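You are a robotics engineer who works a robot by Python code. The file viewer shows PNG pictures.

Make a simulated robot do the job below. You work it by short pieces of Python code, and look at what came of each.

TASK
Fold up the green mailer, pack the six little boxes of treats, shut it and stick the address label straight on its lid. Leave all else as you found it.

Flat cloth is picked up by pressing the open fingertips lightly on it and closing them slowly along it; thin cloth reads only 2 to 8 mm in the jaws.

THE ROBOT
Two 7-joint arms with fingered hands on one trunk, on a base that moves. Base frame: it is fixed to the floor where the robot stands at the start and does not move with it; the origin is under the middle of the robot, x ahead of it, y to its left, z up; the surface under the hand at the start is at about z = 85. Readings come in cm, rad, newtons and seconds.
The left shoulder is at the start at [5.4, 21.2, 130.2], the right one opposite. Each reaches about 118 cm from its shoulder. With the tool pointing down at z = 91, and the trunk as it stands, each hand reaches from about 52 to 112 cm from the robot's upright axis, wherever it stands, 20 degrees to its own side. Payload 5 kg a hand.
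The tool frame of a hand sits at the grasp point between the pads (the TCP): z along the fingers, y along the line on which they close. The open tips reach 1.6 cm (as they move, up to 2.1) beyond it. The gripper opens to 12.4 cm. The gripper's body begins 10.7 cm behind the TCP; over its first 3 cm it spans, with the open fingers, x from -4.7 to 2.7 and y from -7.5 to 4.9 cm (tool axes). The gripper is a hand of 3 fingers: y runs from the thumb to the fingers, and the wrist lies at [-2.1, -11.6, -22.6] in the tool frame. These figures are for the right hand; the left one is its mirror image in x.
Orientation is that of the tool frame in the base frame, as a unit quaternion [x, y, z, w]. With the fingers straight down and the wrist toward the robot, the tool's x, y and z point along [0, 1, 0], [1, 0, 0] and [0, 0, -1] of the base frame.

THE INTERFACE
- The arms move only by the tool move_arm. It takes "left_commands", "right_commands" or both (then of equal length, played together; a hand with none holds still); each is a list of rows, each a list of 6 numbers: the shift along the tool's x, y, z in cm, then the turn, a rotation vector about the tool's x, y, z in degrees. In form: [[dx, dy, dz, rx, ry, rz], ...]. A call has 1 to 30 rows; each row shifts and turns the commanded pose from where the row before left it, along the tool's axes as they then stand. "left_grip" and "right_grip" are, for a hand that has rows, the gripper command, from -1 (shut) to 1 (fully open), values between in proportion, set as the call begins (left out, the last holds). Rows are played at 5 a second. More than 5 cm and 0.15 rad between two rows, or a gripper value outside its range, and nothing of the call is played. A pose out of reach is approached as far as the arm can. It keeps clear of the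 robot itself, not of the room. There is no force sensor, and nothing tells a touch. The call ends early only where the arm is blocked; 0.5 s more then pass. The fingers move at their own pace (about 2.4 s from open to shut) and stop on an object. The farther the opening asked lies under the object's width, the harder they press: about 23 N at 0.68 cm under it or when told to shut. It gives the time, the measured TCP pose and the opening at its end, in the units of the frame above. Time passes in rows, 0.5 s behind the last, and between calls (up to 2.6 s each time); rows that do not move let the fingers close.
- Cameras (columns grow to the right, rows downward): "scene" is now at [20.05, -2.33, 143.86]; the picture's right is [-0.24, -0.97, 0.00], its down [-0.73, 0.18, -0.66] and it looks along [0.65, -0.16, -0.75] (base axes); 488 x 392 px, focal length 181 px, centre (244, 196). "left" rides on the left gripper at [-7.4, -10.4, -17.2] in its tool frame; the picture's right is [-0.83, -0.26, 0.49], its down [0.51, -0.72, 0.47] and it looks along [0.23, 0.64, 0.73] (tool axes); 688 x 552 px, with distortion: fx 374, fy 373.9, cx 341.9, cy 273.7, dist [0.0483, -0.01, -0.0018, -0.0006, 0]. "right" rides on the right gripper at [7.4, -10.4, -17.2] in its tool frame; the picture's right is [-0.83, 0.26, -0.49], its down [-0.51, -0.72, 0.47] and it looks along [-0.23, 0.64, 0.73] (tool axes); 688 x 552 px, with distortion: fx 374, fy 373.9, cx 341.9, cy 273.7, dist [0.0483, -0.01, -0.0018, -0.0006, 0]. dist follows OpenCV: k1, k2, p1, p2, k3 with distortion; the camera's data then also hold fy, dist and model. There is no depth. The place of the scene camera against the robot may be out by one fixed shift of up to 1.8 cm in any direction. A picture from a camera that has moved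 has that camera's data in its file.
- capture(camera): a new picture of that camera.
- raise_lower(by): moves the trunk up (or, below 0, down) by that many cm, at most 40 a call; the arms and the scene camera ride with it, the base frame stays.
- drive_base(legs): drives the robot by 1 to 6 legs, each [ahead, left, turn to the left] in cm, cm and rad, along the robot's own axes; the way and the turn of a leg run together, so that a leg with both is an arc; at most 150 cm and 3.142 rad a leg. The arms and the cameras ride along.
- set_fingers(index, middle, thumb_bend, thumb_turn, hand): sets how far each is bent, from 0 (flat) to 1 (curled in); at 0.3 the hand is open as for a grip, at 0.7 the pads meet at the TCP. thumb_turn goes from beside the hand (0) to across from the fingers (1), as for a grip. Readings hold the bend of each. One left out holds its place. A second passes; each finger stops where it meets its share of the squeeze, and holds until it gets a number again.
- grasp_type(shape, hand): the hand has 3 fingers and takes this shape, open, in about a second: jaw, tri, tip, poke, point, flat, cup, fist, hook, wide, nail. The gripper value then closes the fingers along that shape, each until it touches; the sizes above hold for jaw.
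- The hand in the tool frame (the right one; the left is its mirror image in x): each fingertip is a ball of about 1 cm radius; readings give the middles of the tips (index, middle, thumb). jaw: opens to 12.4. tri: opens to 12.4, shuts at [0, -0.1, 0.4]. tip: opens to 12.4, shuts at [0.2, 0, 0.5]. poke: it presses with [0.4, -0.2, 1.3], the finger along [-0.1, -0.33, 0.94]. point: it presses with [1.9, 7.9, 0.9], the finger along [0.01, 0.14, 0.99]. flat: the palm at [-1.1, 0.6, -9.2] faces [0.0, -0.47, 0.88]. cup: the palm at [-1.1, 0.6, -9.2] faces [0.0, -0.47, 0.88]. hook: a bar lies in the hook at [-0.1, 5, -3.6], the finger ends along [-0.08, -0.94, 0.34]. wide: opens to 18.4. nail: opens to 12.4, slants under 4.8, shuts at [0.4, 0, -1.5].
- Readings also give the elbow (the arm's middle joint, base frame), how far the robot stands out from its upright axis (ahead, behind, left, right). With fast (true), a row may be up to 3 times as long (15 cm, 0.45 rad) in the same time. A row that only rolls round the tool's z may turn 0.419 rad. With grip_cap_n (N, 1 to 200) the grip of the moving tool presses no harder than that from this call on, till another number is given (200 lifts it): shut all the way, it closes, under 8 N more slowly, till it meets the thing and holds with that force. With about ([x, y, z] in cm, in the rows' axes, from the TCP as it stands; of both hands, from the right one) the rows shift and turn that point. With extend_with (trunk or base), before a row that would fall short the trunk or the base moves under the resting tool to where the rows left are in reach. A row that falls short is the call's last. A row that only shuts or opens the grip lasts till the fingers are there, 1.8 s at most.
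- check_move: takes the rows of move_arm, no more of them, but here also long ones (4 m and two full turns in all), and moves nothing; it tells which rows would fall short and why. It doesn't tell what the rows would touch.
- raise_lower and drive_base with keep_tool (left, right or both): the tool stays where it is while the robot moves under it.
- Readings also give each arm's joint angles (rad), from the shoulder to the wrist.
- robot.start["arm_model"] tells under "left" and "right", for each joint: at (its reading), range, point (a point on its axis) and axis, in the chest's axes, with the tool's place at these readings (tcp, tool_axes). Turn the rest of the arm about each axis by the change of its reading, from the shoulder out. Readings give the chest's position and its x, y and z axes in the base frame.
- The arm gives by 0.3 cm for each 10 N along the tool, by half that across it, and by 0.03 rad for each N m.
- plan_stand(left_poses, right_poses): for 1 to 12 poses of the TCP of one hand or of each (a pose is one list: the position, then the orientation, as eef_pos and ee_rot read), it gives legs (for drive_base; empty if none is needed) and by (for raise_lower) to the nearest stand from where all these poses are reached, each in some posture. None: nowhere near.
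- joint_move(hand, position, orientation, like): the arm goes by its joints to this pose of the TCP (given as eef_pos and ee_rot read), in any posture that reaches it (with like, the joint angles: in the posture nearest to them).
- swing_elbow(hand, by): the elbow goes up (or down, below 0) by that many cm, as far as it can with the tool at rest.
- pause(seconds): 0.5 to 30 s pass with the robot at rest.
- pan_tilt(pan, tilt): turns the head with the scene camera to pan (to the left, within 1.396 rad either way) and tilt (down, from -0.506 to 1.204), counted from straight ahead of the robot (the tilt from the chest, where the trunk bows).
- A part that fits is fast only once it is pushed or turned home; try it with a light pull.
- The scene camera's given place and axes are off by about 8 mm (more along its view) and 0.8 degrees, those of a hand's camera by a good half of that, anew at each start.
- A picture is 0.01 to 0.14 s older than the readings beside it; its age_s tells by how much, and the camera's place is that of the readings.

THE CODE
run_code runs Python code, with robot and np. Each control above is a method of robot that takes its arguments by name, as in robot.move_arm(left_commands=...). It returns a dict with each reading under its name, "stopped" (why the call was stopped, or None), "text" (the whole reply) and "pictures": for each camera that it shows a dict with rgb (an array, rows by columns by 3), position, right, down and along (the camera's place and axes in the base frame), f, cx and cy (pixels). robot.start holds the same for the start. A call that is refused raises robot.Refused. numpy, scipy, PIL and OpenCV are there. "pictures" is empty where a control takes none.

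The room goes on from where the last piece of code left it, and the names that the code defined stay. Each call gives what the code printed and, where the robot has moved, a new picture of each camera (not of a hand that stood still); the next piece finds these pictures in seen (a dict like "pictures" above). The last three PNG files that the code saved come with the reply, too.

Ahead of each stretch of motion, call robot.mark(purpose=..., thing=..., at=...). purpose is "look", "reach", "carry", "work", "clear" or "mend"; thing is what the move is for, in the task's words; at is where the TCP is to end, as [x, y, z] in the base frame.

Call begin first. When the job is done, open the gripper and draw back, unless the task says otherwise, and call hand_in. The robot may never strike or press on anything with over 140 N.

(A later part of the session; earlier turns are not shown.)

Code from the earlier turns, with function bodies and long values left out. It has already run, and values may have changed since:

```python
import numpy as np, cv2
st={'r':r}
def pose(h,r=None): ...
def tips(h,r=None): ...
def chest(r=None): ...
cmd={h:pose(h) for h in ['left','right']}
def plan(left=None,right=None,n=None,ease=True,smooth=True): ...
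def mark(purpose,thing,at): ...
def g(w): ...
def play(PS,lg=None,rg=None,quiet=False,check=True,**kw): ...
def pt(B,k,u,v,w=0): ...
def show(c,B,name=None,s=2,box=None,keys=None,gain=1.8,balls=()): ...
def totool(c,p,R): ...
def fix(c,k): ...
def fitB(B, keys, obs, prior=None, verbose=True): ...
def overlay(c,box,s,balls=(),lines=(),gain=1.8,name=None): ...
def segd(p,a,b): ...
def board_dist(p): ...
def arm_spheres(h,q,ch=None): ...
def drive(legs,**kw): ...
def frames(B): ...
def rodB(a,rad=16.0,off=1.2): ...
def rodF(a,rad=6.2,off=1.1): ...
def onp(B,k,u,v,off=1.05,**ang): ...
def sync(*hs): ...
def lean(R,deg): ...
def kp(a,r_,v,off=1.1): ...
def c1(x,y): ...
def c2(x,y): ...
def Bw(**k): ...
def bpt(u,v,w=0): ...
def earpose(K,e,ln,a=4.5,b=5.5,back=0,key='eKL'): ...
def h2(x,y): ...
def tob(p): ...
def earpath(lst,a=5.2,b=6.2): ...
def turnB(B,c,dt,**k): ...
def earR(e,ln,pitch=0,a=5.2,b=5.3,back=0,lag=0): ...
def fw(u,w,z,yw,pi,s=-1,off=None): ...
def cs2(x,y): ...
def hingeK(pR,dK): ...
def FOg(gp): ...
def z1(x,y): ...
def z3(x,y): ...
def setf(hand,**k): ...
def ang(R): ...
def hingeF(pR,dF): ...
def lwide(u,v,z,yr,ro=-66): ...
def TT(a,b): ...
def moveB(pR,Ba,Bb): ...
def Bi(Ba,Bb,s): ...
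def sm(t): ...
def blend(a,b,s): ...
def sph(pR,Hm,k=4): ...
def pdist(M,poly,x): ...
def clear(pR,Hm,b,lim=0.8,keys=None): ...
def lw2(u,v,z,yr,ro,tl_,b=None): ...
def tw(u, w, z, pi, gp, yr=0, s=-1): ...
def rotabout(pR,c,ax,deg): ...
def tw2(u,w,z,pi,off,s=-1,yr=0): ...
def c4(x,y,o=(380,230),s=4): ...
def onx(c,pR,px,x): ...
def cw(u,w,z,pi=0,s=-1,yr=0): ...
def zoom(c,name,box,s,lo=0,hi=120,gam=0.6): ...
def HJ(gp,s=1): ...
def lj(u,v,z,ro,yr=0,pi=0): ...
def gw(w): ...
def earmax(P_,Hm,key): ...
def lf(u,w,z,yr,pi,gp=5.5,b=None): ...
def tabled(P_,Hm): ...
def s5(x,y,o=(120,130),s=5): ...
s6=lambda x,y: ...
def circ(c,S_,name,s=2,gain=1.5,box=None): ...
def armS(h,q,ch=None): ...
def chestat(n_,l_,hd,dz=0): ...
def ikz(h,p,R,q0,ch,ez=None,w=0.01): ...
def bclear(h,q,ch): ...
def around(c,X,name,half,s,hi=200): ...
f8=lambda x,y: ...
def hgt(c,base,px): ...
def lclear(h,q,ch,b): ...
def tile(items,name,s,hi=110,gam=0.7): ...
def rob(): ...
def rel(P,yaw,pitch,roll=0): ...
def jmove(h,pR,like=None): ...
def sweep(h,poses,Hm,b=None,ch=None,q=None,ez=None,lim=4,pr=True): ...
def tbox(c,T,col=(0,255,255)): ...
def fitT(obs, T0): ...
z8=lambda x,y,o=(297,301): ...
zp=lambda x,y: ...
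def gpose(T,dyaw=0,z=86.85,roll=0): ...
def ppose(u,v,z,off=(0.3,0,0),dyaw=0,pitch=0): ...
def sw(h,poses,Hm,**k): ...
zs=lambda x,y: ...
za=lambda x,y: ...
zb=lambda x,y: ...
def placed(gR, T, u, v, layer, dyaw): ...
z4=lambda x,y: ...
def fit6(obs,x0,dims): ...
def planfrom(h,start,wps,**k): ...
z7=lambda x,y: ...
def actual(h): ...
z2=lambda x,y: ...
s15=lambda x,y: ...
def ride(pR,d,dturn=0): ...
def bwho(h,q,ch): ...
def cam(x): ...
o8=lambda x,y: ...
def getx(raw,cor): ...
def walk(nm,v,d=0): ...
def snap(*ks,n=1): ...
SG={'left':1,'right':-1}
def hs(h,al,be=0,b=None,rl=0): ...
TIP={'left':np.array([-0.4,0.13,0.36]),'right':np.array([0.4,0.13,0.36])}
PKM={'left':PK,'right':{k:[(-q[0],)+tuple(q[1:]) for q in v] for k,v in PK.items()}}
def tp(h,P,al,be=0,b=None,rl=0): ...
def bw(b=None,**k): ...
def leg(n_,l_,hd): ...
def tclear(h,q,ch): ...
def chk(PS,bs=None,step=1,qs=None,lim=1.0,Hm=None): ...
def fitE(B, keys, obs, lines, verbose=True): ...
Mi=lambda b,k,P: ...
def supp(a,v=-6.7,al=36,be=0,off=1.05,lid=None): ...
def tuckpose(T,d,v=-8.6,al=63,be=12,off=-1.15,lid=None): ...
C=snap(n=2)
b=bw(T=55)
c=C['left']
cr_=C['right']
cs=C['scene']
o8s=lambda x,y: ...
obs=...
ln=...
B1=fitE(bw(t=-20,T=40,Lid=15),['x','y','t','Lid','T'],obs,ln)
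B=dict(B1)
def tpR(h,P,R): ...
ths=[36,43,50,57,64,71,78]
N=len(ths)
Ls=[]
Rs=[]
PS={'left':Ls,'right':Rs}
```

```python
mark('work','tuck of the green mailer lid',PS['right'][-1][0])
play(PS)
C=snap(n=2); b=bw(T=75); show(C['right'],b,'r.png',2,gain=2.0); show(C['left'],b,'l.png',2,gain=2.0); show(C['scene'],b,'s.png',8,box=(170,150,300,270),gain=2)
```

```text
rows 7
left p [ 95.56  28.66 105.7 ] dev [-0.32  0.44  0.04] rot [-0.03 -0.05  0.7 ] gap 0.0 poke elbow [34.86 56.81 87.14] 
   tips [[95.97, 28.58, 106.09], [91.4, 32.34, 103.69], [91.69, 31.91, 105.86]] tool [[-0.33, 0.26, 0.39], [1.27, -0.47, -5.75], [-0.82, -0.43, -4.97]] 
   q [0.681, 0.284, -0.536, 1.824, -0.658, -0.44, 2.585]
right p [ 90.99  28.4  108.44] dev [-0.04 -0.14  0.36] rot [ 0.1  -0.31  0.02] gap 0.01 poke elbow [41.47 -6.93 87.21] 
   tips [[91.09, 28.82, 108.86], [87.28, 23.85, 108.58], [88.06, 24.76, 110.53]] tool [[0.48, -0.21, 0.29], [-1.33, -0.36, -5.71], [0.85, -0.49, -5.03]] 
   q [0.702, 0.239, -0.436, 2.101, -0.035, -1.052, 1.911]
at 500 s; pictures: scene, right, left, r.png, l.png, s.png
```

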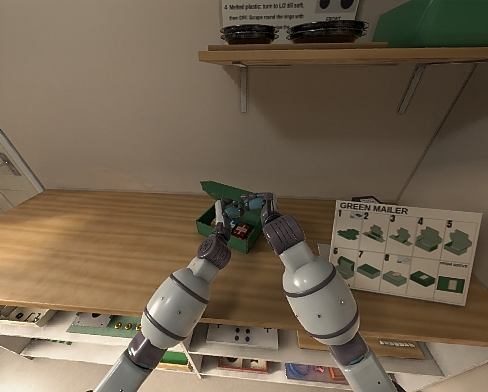

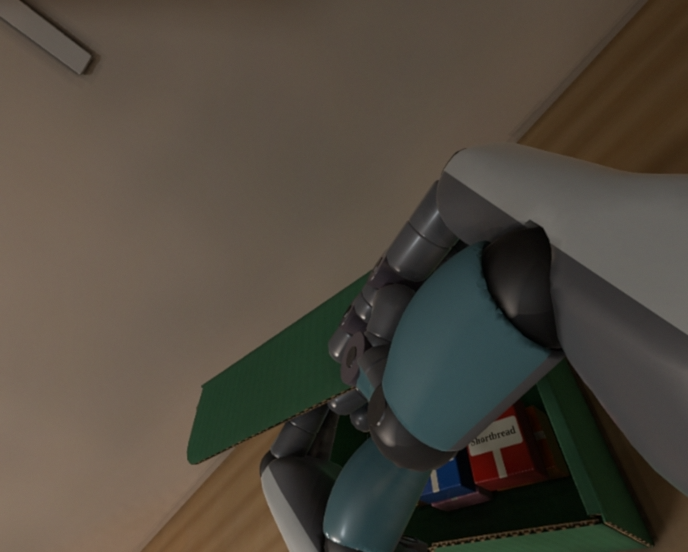

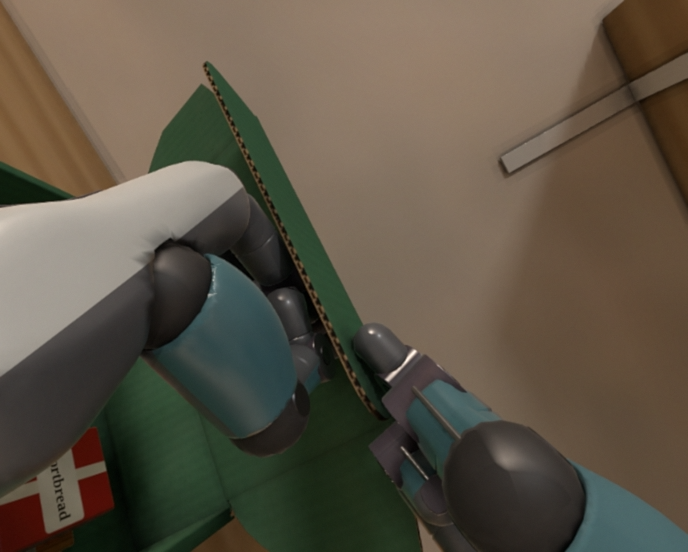

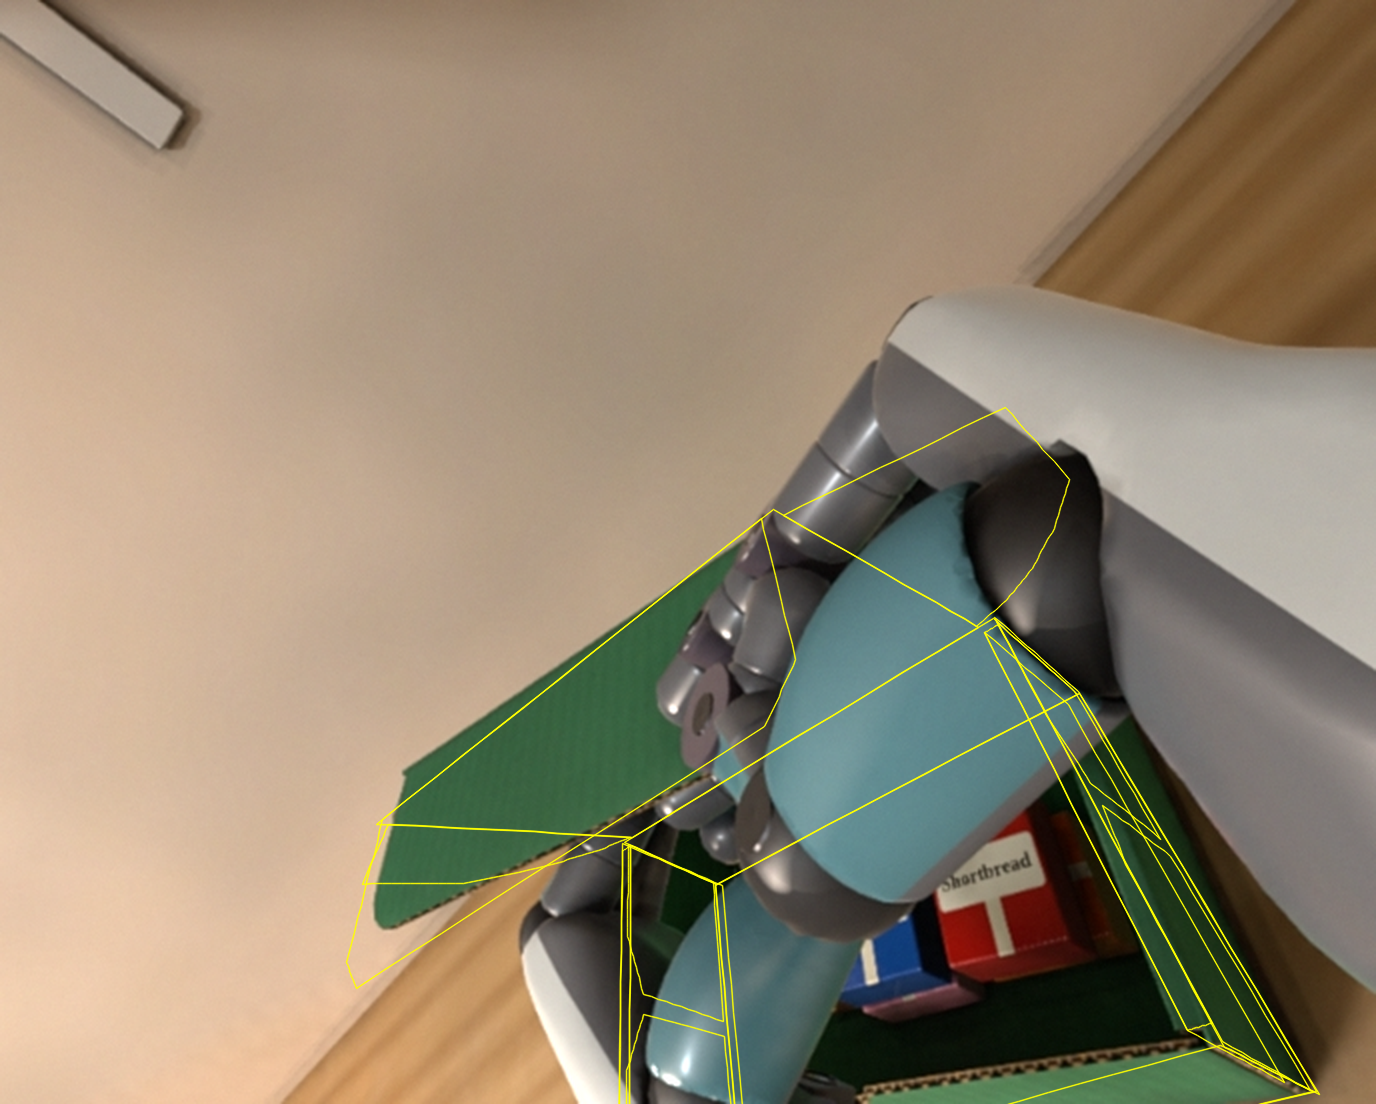

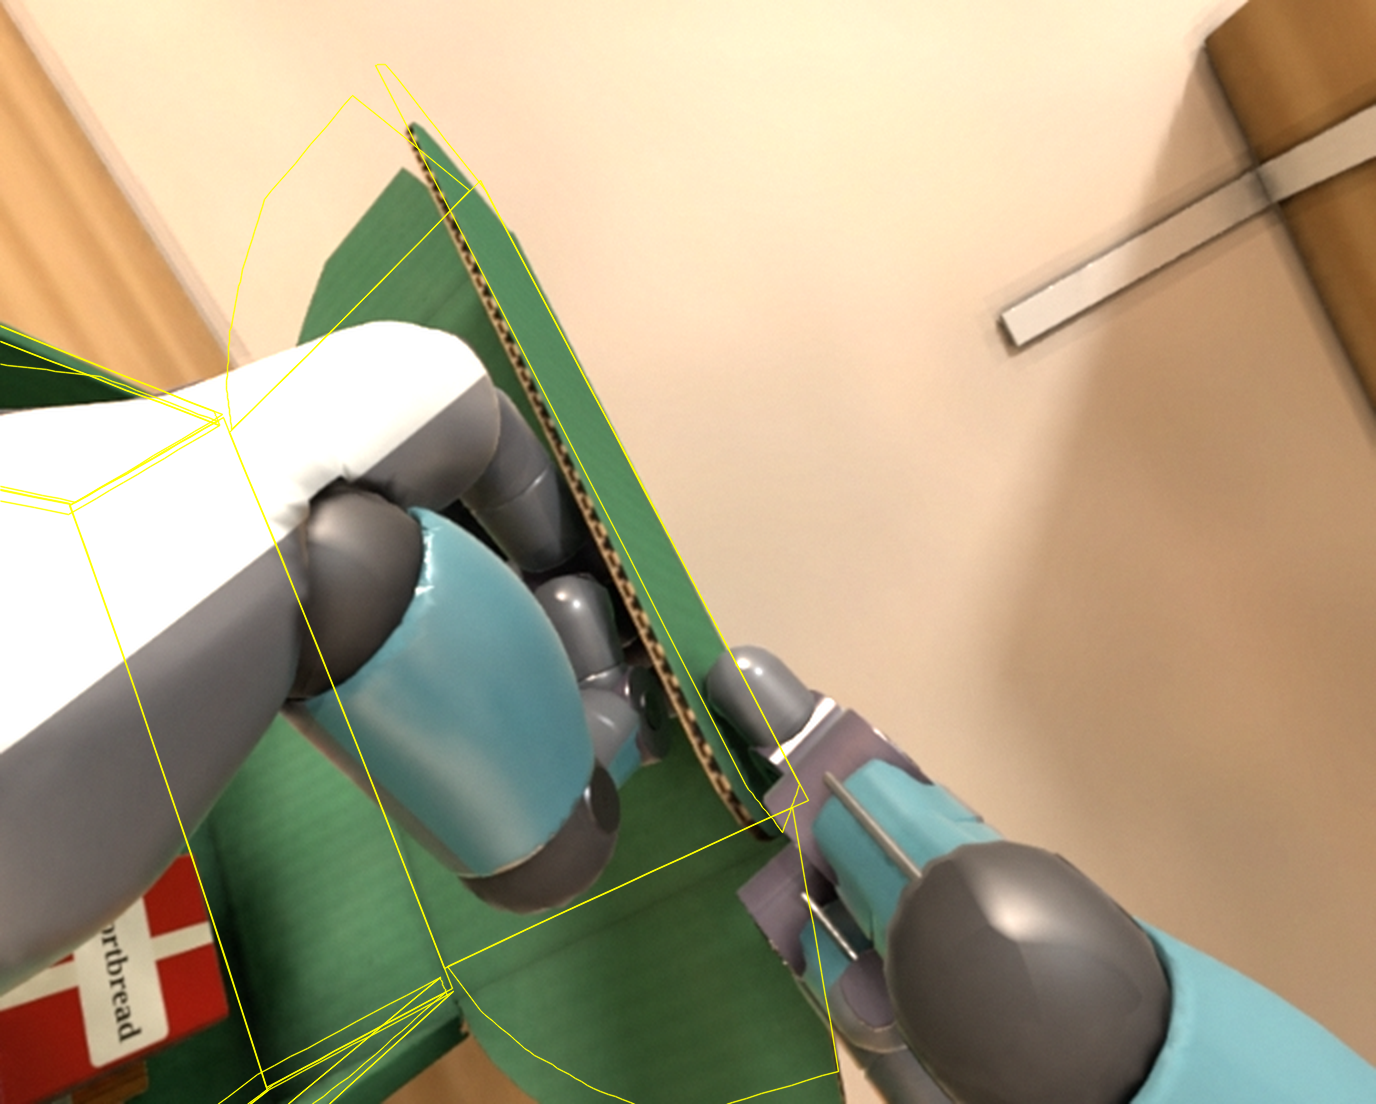

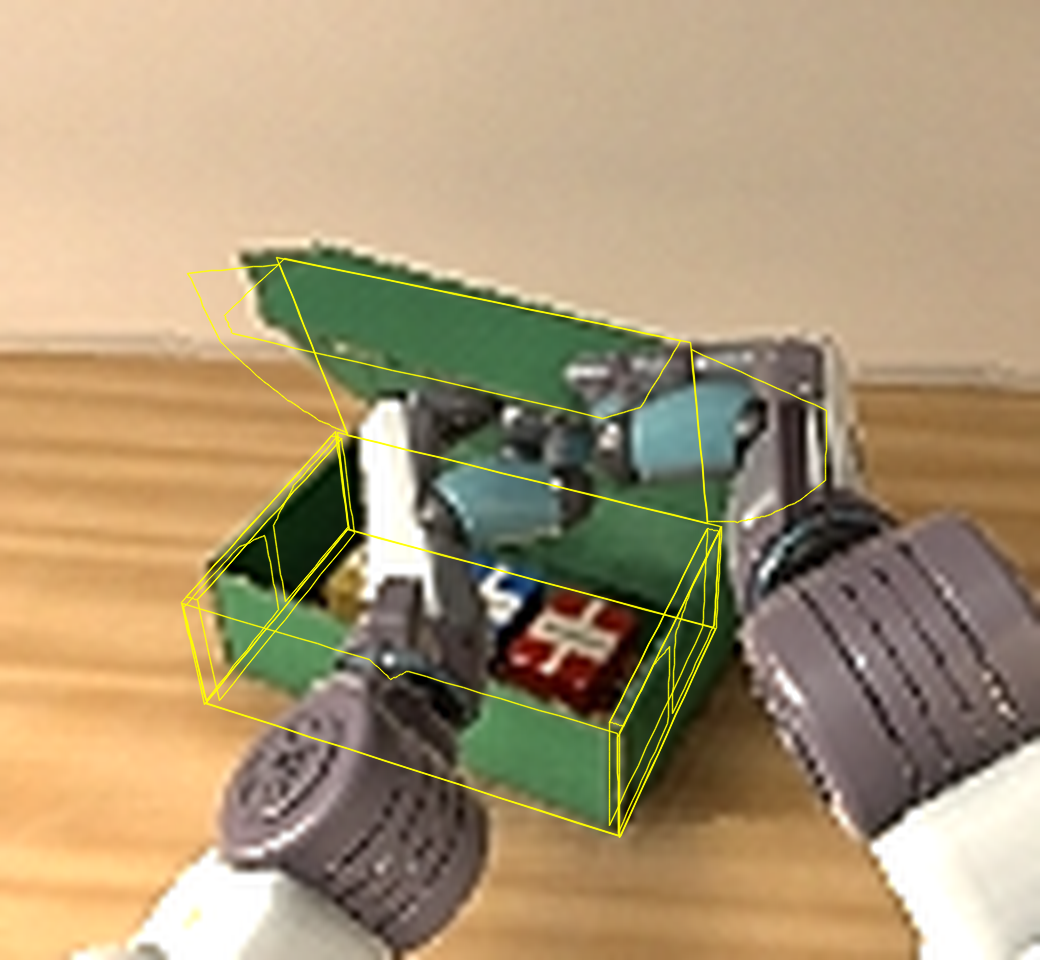

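```python
c=C['left']; cr_=C['right']; cs=C['scene']
obs=[(c,'Lid',15.95,11.75,*h2(513,232)),(c,'fL',12.8,6.84,*h2(403,168)),(c,'fL',6.9,6.84,*h2(325,263)),(c,'Lid',0,-11.75,*h2(457,1005)),(cr_,'Lid',15.95,11.75,*h2(403,773)),(cr_,'F',0,-12.85,*h2(1310,1092)),(cr_,'F',-7.9,-12.85,*h2(1207,1038)),(cs,'F',-7.9,12.85,*o8s(205,565)),(cs,'F',-7.9,-12.85,*o8s(618,733)),(cs,'F',0,-12.85,*o8s(622,836))]
ln=[(cr_,'T',(7.15,-9),(7.15,9),[h2(440,908),h2(560,850),h2(680,787)]),(c,'T',(7.15,-9),(7.15,9),[h2(450,215),h2(600,545),h2(720,785)]),(cr_,'T',(0,-9),(0,9),[h2(500,708),h2(700,573)]),(cr_,'F',(-7.9,-9),(-7.9,9),[h2(900,1087),h2(1150,1050)])]
B1=fitE(bw(t=-23,T=70,Lid=15),['x','y','t','Lid','T'],obs,ln)
print('left tip in lid',Mi(B1,'Lid',tips('left')[0]),'right tip in tuck',Mi(B1,'T',tips('right')[0]))
for h in ('left','right'):
    print(h,[(nm,Mi(B1,'T',x).round(1).tolist()) for nm,x,r_ in sph(pose(h),PKM[h],1) if nm[0]!='t' or float(nm[1:])<3])
show(C['right'],B1,'r.png',1.5,gain=2.0); show(C['left'],B1,'l.png',1.5,gain=2.0); show(C['scene'],B1,'s.png',8,box=(170,150,300,270),gain=2)
```

```text
{'x': 96.2, 'y': 35.41, 't': -23.22, 'Lid': 20.03, 'T': 74.87} res [-0.1  1.   0.   0.1  0.1  0.7  1.3 -1.3 -1.1  0.9 -1.4 -1.4  2.5  1.9 -0.3  0.2 -0.3 -0.3 -0.7 -0.3 -0.5 -1.   0.7  1.8 -1.9  0.5  0.3 -0.1  0.3
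  0.2]
left tip in lid [14.21 -6.37  1.19] right tip in tuck [ 5.09 -8.06 -1.17]
left [('i0.00', [0.8, -6.5, 1.8]), ('i1.00', [2.1, -4.8, 1.8]), ('i2.00', [3.8, -2.3, 1.8]), ('i3.00', [7.7, 1.4, 2.1]), ('m0.00', [6.5, -4.7, 3.9]), ('m1.00', [4.2, -3.5, 3.9]), ('m2.00', [3.4, -0.9, 4.2]), ('m3.00', [7.5, 1.4, 4.5]), ('t0.00', [6.0, -5.0, 1.7]), ('t1.00', [5.4, -7.3, 2.0]), ('t2.00', [8.3, -9.2, 2.8])]
right [('i0.00', [4.8, -8.1, -1.0]), ('i1.00', [4.0, -10.1, -1.4]), ('i2.00', [2.8, -12.8, -1.8]), ('i3.00', [1.8, -18.0, -2.6]), ('m0.00', [6.7, -14.1, -1.1]), ('m1.00', [4.6, -12.9, -0.1]), ('m2.00', [2.2, -13.9, 0.7]), ('m3.00', [2.4, -18.5, -0.3]), ('t0.00', [6.1, -12.9, -2.9]), ('t1.00', [7.8, -11.3, -2.7]), ('t2.00', [11.0, -12.7, -3.1])]
at 500 s; pictures: r.png, l.png, s.png
```

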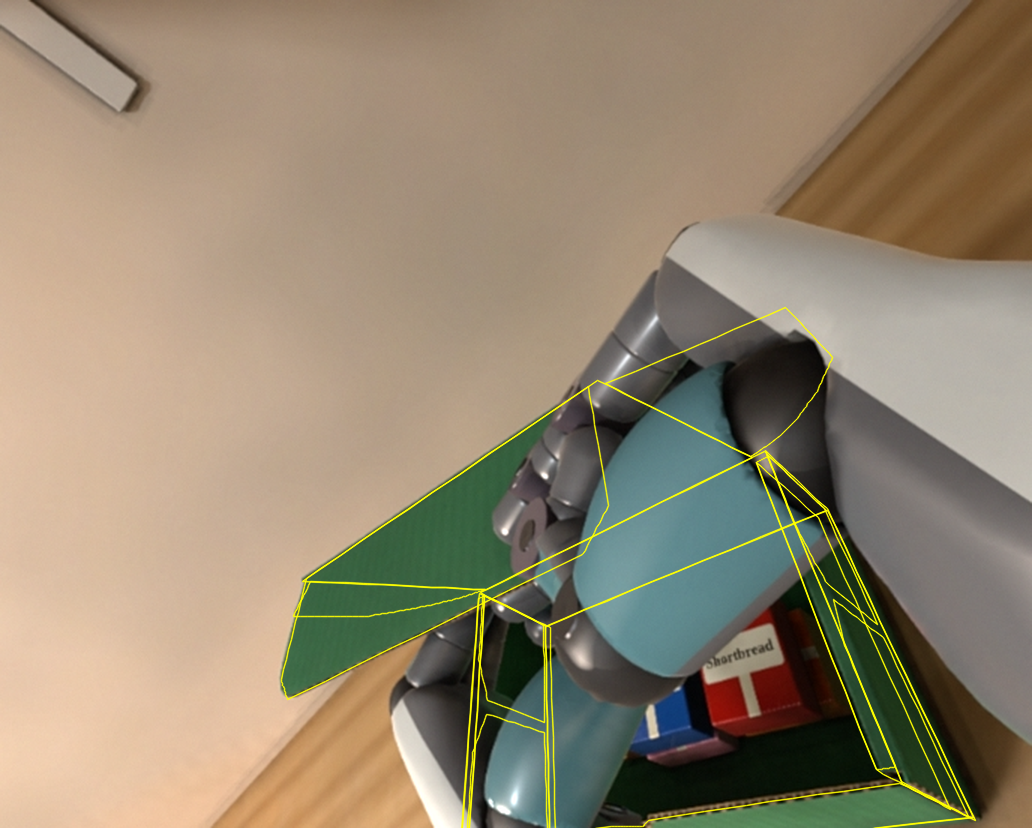

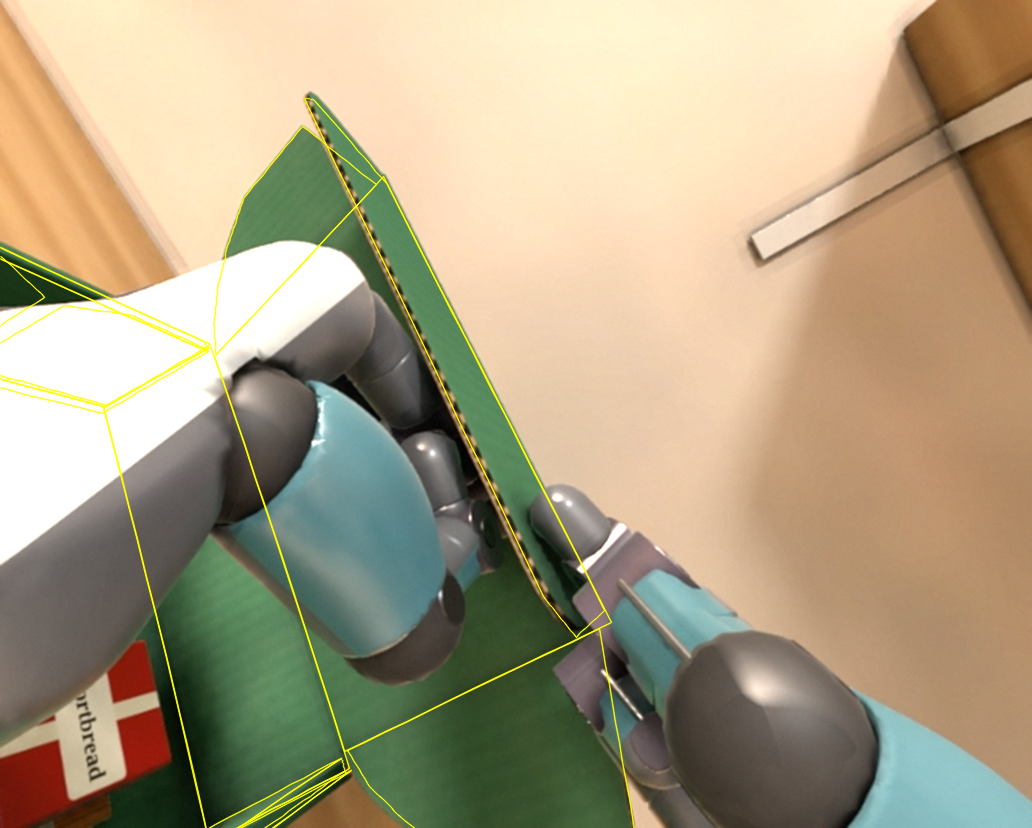

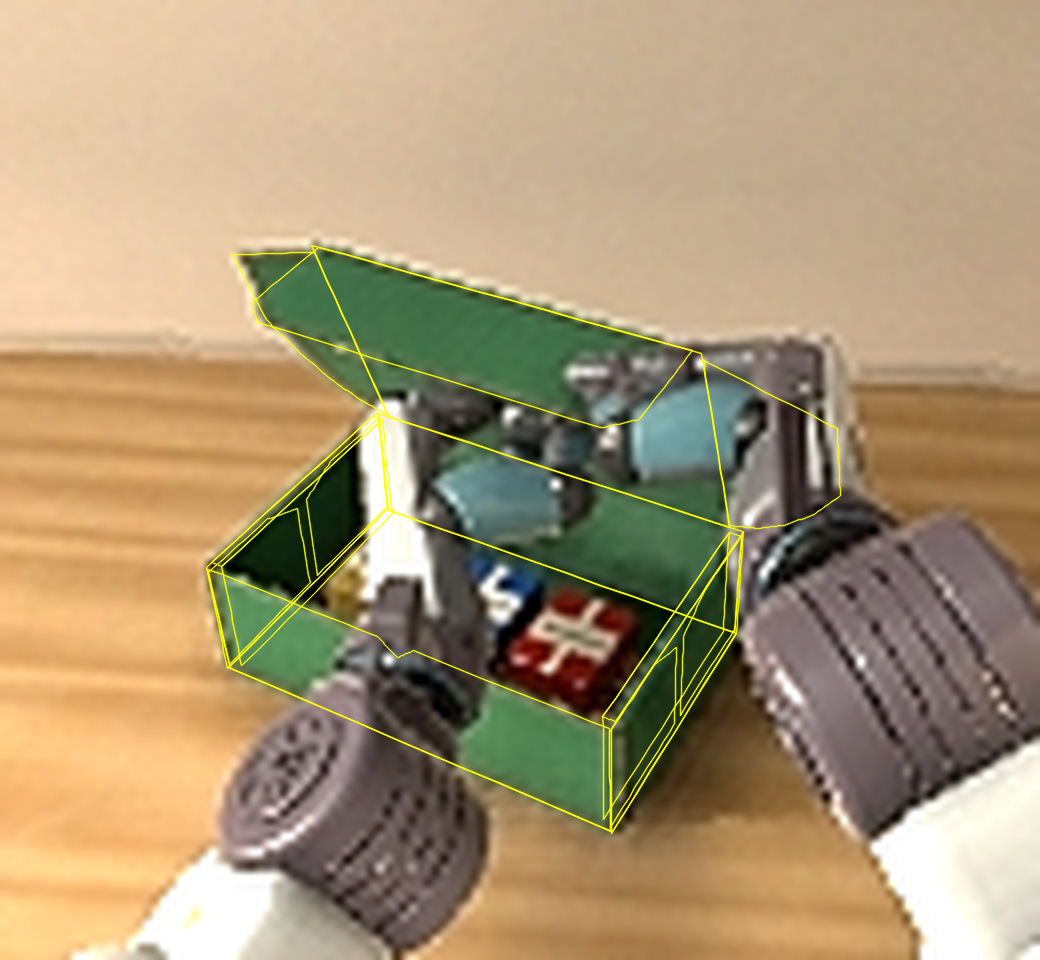

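```python
B=dict(B1)
print('cmd tips: right',Mi(B,'T',cmd['right'][0]+cmd['right'][1]@TIP['right']))
seq=[(17,77),(13,81),(9,86),(5.5,93),(2.5,101),(0,110),(-1.5,118),(-2.5,125)]; N=len(seq)
Rs=[];bs=[]
for i,(lid,T) in enumerate(seq):
    s_=(i+1)/N; b=bw(Lid=lid,T=T); bs.append(b)
    Rs.append(tp('right',pt(b,'T',4.75+0.35*s_,-8.0,-0.7),78-10*s_,16+4*s_))
P0=cmd['left'][0]+cmd['left'][1]@TIP['left']
Lend=tp('left',bpt(-0.5,0.5,16.3),22,2)
Lmid=tp('left',P0-1.2*frames(B)['base'][:3,0]+[0,0,-2.4]+1.5*frames(B)['base'][:3,1],23,-5)
Ls=plan(left=[Lmid,Lend],n=N,ease=False)['left']
PS={'left':Ls,'right':Rs}
qs=chk(PS,bs,lim=1.5)
```

```text
cmd tips: right [ 4.81 -7.87 -0.71]
0 hh 4.6  | l e0.0 el[35. 58. 87.] q5 -0.4 q6 2.6 bd 30 tb 2 {'Lid:i0.00': 1.25} | r e0.0 el[42. -6. 87.] q5 -1.1 q6 1.9 bd 16 tb 8 {'T:i0.00': -0.44, 'T:m1.00': 0.52, 'fR:m2.00': 1.33, 'T:t1.00': 1.4}
1 hh 5.6  | l e0.0 el[34. 59. 88.] q5 -0.5 q6 2.6 bd 31 tb 2 {} | r e0.0 el[43. -6. 88.] q5 -1.1 q6 1.9 bd 16 tb 8 {'T:i0.00': -0.44, 'T:m1.00': 0.52, 'fR:m2.00': 1.44, 'T:t1.00': 1.45}
2 hh 6.4  | l e0.0 el[34. 60. 88.] q5 -0.5 q6 2.6 bd 32 tb 2 {} | r e0.0 el[43. -5. 88.] q5 -1.1 q6 1.9 bd 15 tb 8 {'T:i0.00': -0.44, 'T:m1.00': 0.52}
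3 hh 7.1  | l e0.0 el[34. 61. 89.] q5 -0.5 q6 2.6 bd 33 tb 2 {} | r e0.0 el[44. -5. 88.] q5 -1.1 q6 1.9 bd 15 tb 7 {'T:i0.00': -0.44, 'T:m1.00': 0.51}
4 hh 7.8  | l e0.0 el[34. 63. 89.] q5 -0.5 q6 2.6 bd 34 tb 3 {} | r e0.0 el[44. -4. 88.] q5 -1.1 q6 1.9 bd 15 tb 7 {'T:i0.00': -0.44, 'T:m1.00': 0.51}
5 hh 8.4  | l e0.0 el[34. 64. 90.] q5 -0.5 q6 2.6 bd 35 tb 3 {} | r e0.0 el[44. -4. 88.] q5 -1.1 q6 1.9 bd 15 tb 7 {'T:i0.00': -0.44, 'T:m1.00': 0.51}
6 hh 9.1  | l e0.0 el[34. 65. 91.] q5 -0.5 q6 2.6 bd 36 tb 3 {} | r e0.0 el[44. -3. 88.] q5 -1.1 q6 2.0 bd 15 tb 7 {'T:i0.00': -0.44, 'T:m1.00': 0.52}
7 hh 9.8  | l e0.0 el[34. 67. 91.] q5 -0.5 q6 2.5 bd 38 tb 4 {} | r e0.0 el[44. -3. 88.] q5 -1.1 q6 2.0 bd 15 tb 7 {'T:i0.00': -0.43, 'T:m1.00': 0.57}
at 500 s; pictures: none, as the robot has not moved
```

```python
Lmid=tp('left',P0-1.2*frames(B)['base'][:3,0]+[0,0,-2.6]+1.5*frames(B)['base'][:3,1],23,-1)
Lend=tp('left',bpt(-0.5,0.5,16.0),22,5)
PS['left']=plan(left=[Lmid,Lend],n=N,ease=False)['left']
qs=chk(PS,bs,lim=1.2,step=3)
mark('work','tuck of the green mailer lid',PS['right'][-1][0])
play(PS)
C=snap(n=2); b=bs[-1]; show(C['right'],b,'r.png',2,gain=2.0); show(C['left'],b,'l.png',2,gain=2.0); show(C['scene'],b,'s.png',8,box=(170,150,300,270),gain=2)
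```

```text
0 hh 4.4  | l e0.0 el[35. 59. 88.] q5 -0.5 q6 2.6 bd 30 tb 3 {'Lid:i0.00': 1.11} | r e0.0 el[42. -6. 87.] q5 -1.1 q6 1.9 bd 16 tb 8 {'T:i0.00': -0.44, 'T:m1.00': 0.52}
3 hh 6.4  | l e0.0 el[36. 63. 90.] q5 -0.6 q6 2.5 bd 32 tb 4 {} | r e0.0 el[44. -5. 88.] q5 -1.1 q6 1.9 bd 15 tb 7 {'T:i0.00': -0.44, 'T:m1.00': 0.51}
6 hh 8.7  | l e0.0 el[35. 67. 92.] q5 -0.6 q6 2.5 bd 36 tb 5 {} | r e0.0 el[44. -3. 88.] q5 -1.1 q6 2.0 bd 15 tb 7 {'T:i0.00': -0.44, 'T:m1.00': 0.52}
7 hh 9.7  | l e0.0 el[35. 68. 92.] q5 -0.6 q6 2.5 bd 38 tb 5 {} | r e0.0 el[44. -3. 88.] q5 -1.1 q6 2.0 bd 15 tb 7 {'T:i0.00': -0.43, 'T:m1.00': 0.57}
rows 8
left p [ 95.37  36.6  100.75] dev [-0.19  0.36 -0.08] rot [-0.11 -0.02  0.87] gap 0.0 poke elbow [34.73 67.67 92.08] 
   tips [[95.79, 36.4, 101.09], [90.84, 40.31, 99.94], [91.6, 39.74, 101.96]] tool [[-0.38, 0.14, 0.41], [1.27, -0.47, -5.75], [-0.82, -0.43, -4.97]] 
   q [0.733, 0.527, -0.616, 1.873, -0.323, -0.6, 2.496]
right p [ 96.61  26.04 106.77] dev [-0.06  0.02  0.27] rot [ 0.23 -0.24  0.29] gap 0.01 poke elbow [45.18 -4.91 88.78] 
   tips [[97.02, 26.35, 107.05], [92.19, 22.21, 107.28], [93.24, 22.99, 109.15]] tool [[0.43, 0.02, 0.4], [-1.33, -0.36, -5.71], [0.85, -0.49, -5.03]] 
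   q [0.784, 0.215, -0.456, 1.983, -0.166, -1.155, 2.026]
at 503 s; pictures: scene, right, left, r.png, l.png, s.png
```

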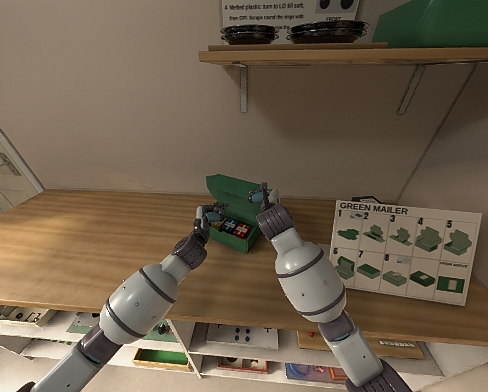

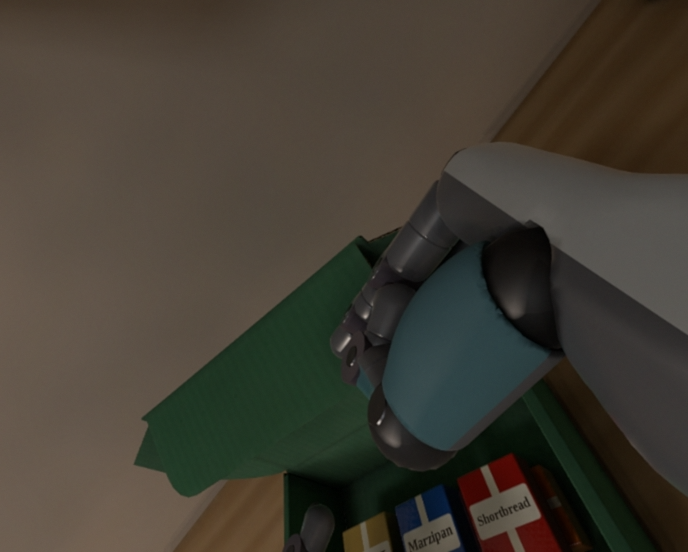

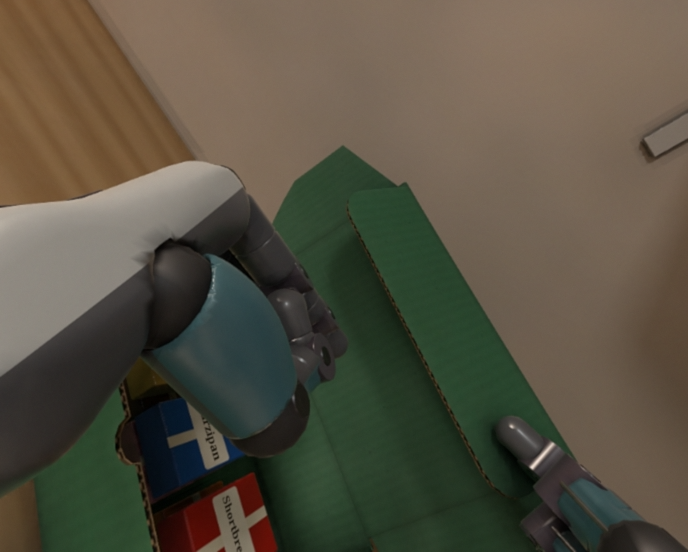

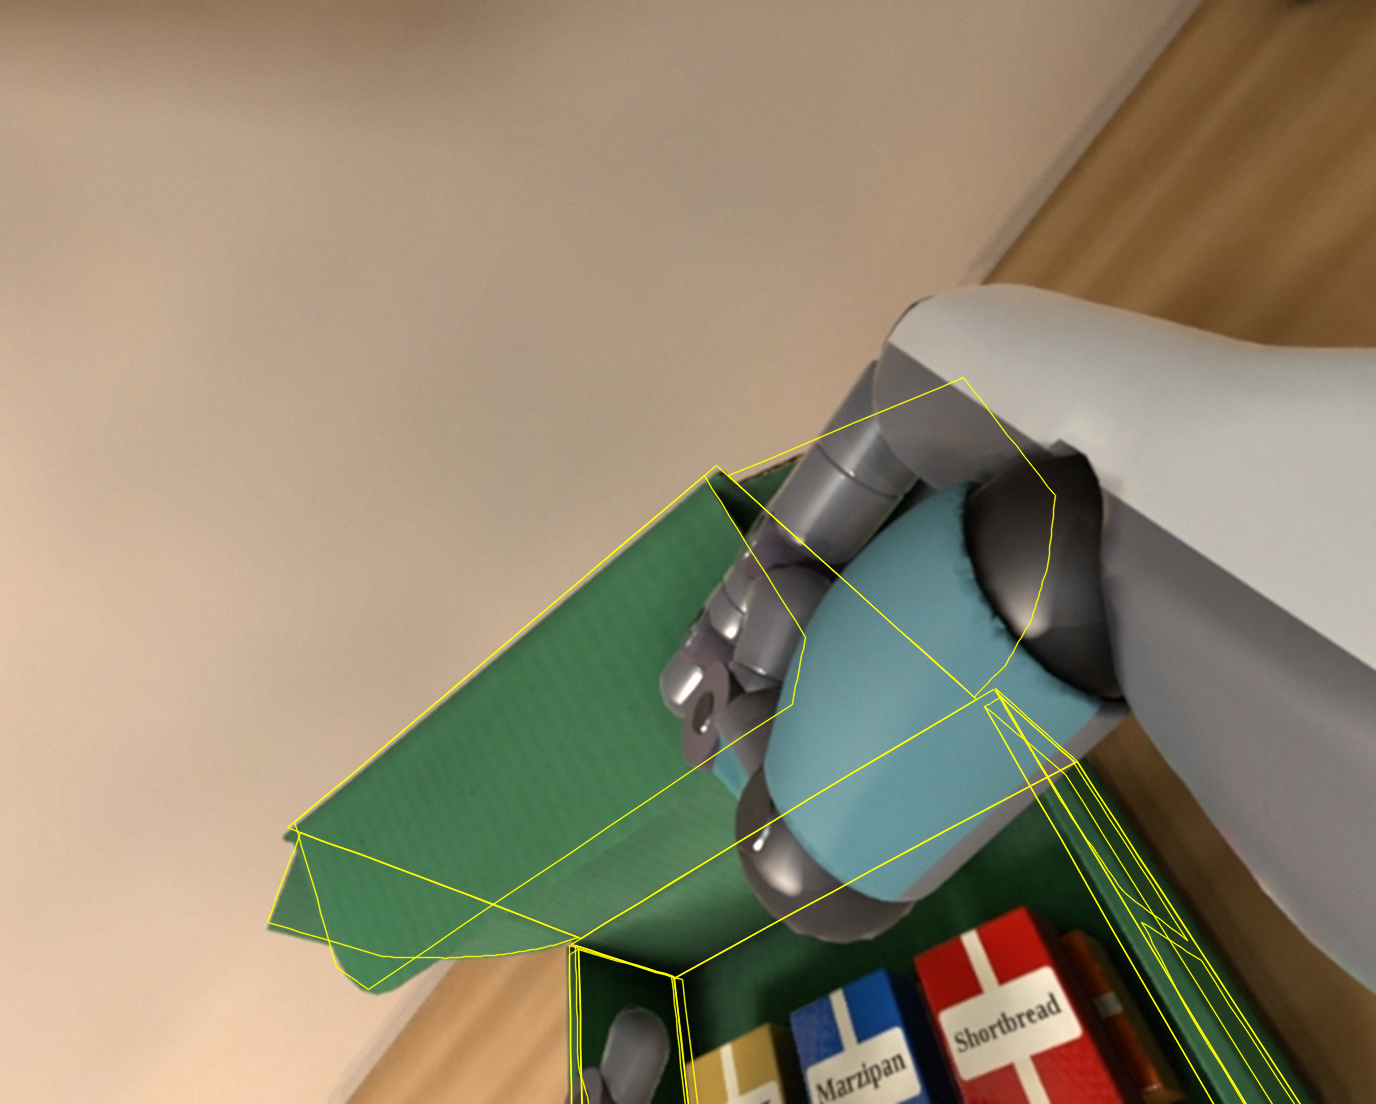

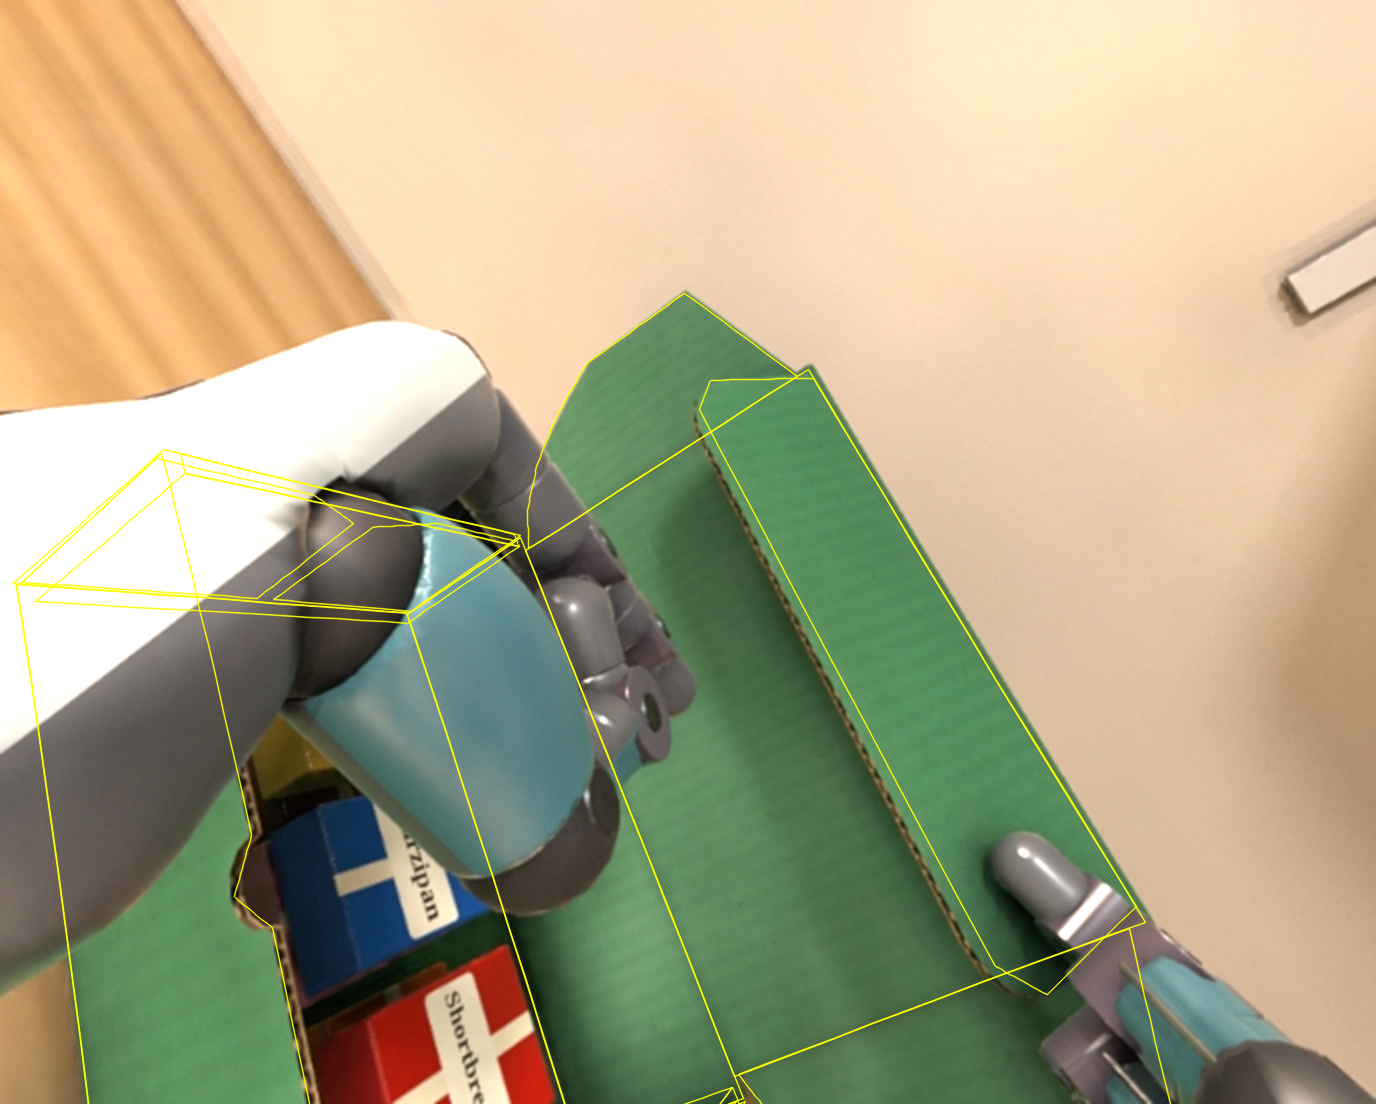

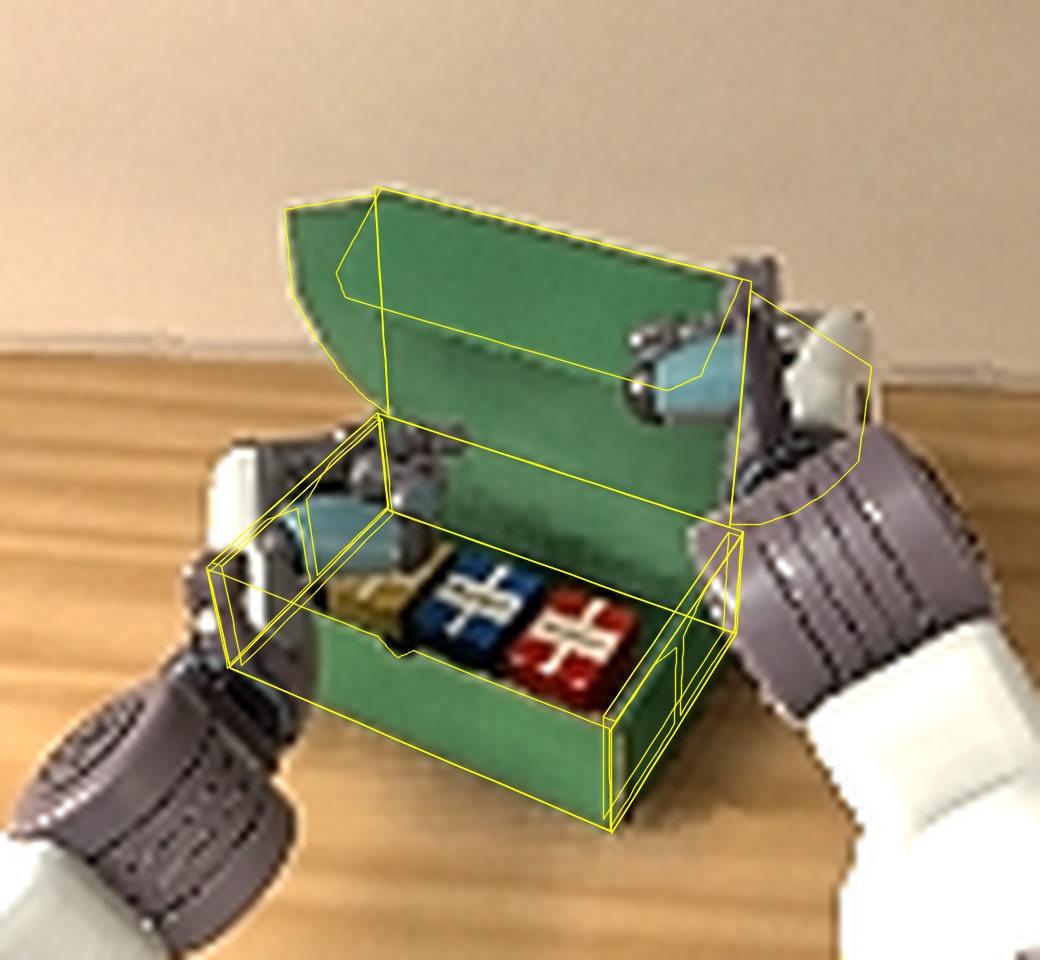

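```python
c=C['left']; cr_=C['right']
obs=[(c,'Lid',15.95,11.75,*h2(811,364)),(c,'fL',12.8,6.84,*h2(686,291)),(c,'fL',6.9,6.84,*h2(588,362)),(c,'Lid',0,-11.75,*h2(741,1078)),(cr_,'Lid',15.95,11.75,*h2(283,838)),(cr_,'Lid',15.95,-11.75,*h2(722,472)),(cr_,'fL',12.8,6.84,*h2(268,930)),(cr_,'K',7.9,12.6,*h2(568,946))]
ln=[(c,'T',(7.15,-9),(7.15,9),[h2(705,455),h2(850,740),h2(960,940)]),(c,'F',(-7.9,-9),(-7.9,9),[h2(247,780),h2(297,1060)])]
B=fitE(bs[-1],['x','y','t','Lid','T'],obs,ln); B_tuck=dict(B)
FL={'left':'fL','right':'fR'}
def wpose(h,th,al,lid,s=10,b0=None,ell=1.3,sq=0.3,be=8,r_=1.05,dv=0):
    b=bw(b0,Lid=lid,fL=th,fR=th); x=np.radians(th+al+22)
    if x<np.pi/2: d=6.84-ell*np.sin(x)+r_*np.cos(x); o=ell*np.cos(x)+r_*np.sin(x)
    else: d=6.84-ell-r_*(x-np.pi/2); o=r_
    P=pt(b,FL[h],s,SG[h]*d,-o)+frames(b)['base'][:3,1]*SG[h]*(dv-sq)
    return tp(h,P,al,be,b)
LID=-1.5
for name,b0 in (('now',bw(T=62)),):
    qs={h:np.array(st['r'][h+'_joint angles']) for h in cmd}
    for h in cmd:
        tgt=wpose(h,0,10,LID,dv=1.5,b0=b0)
        for s_ in np.linspace(0.1,1,10): qs[h],e=ikz(h,*blend(cmd[h],tgt,s_),qs[h],chest())
    ths=[0,15,30,45,60,80,100]; als=[10,10,10,14,24,38,50]
    PS={h:[wpose(h,t_,a_,LID,b0=b0) for t_,a_ in zip(ths,als)] for h in cmd}
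    q2=chk(PS,[bw(b0,Lid=LID,fL=t_,fR=t_) for t_ in ths],qs=qs,lim=1.2)
    print(q2)
```

```text
{'x': 96.2, 'y': 35.32, 't': -23.42, 'Lid': -0.36, 'T': 128.22} res [-1.3  0.6 -1.6  0.  -1.3  1.  -2.6  1.  -0.1 -0.2 -1.1 -0.3 -1.  -0.2  1.2 -1.8  0.1 -1.1  1.   1.4 -1.8]
0 hh 11.5  | l e0.0 el[46. 65. 98.] q5 -0.6 q6 2.5 bd 48 tb 9 {'fL:i0.75': -0.1} | r e0.0 el[44.  8. 88.] q5 -1.6 q6 2.7 bd 12 tb 4 {'fR:i0.50': -0.11}
1 hh 11.0  | l e0.0 el[45. 67. 97.] q5 -0.6 q6 2.5 bd 49 tb 9 {'fL:i0.75': -0.1} | r e0.0 el[43.  8. 88.] q5 -1.6 q6 2.7 bd 12 tb 4 {'fR:i0.50': -0.11}
2 hh 9.6  | l e0.0 el[43. 67. 97.] q5 -0.6 q6 2.5 bd 49 tb 9 {'fL:i0.75': -0.1} | r e0.0 el[43.  9. 88.] q5 -1.6 q6 2.7 bd 12 tb 4 {'fR:i0.50': -0.11}
3 hh 10.7  | l e0.0 el[42. 70. 98.] q5 -0.6 q6 2.5 bd 50 tb 9 {'fL:i0.50': -0.1} | r e0.0 el[42.  9. 87.] q5 -1.6 q6 2.6 bd 13 tb 4 {'fR:i0.50': -0.11}
4 hh 16.9  | l e0.0 el[ 42.  74. 102.] q5 -0.4 q6 2.4 bd 51 tb 10 {'fL:i0.00': -0.29} | r e0.0 el[40.  6. 86.] q5 -1.4 q6 2.6 bd 14 tb 4 {'fR:i0.00': -0.27}
5 hh 22.0  | l e0.0 el[ 44.  79. 109.] q5 -0.1 q6 2.5 bd 51 tb 13 {'fL:i0.00': -0.32, 'fL:t1.00': 1.05} | r e0.0 el[39.  1. 86.] q5 -1.3 q6 2.5 bd 16 tb 4 {'fR:i0.00': -0.27, 'fR:t1.00': 1.11}
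6 hh 22.5  | l e0.0 el[ 47.  79. 115.] q5 0.2 q6 2.6 bd 51 tb 14 {'fL:i0.00': -0.33} | r e0.0 el[40. -4. 86.] q5 -1.1 q6 2.5 bd 15 tb 4 {'fR:i0.00': -0.26}
{'left': array([ 1.47,  0.82, -1.39,  1.36,  0.17,  0.19,  2.64]), 'right': array([ 0.67,  0.2 , -0.56,  1.93, -0.75, -1.12,  2.47])}
at 503 s; pictures: none, as the robot has not moved
```

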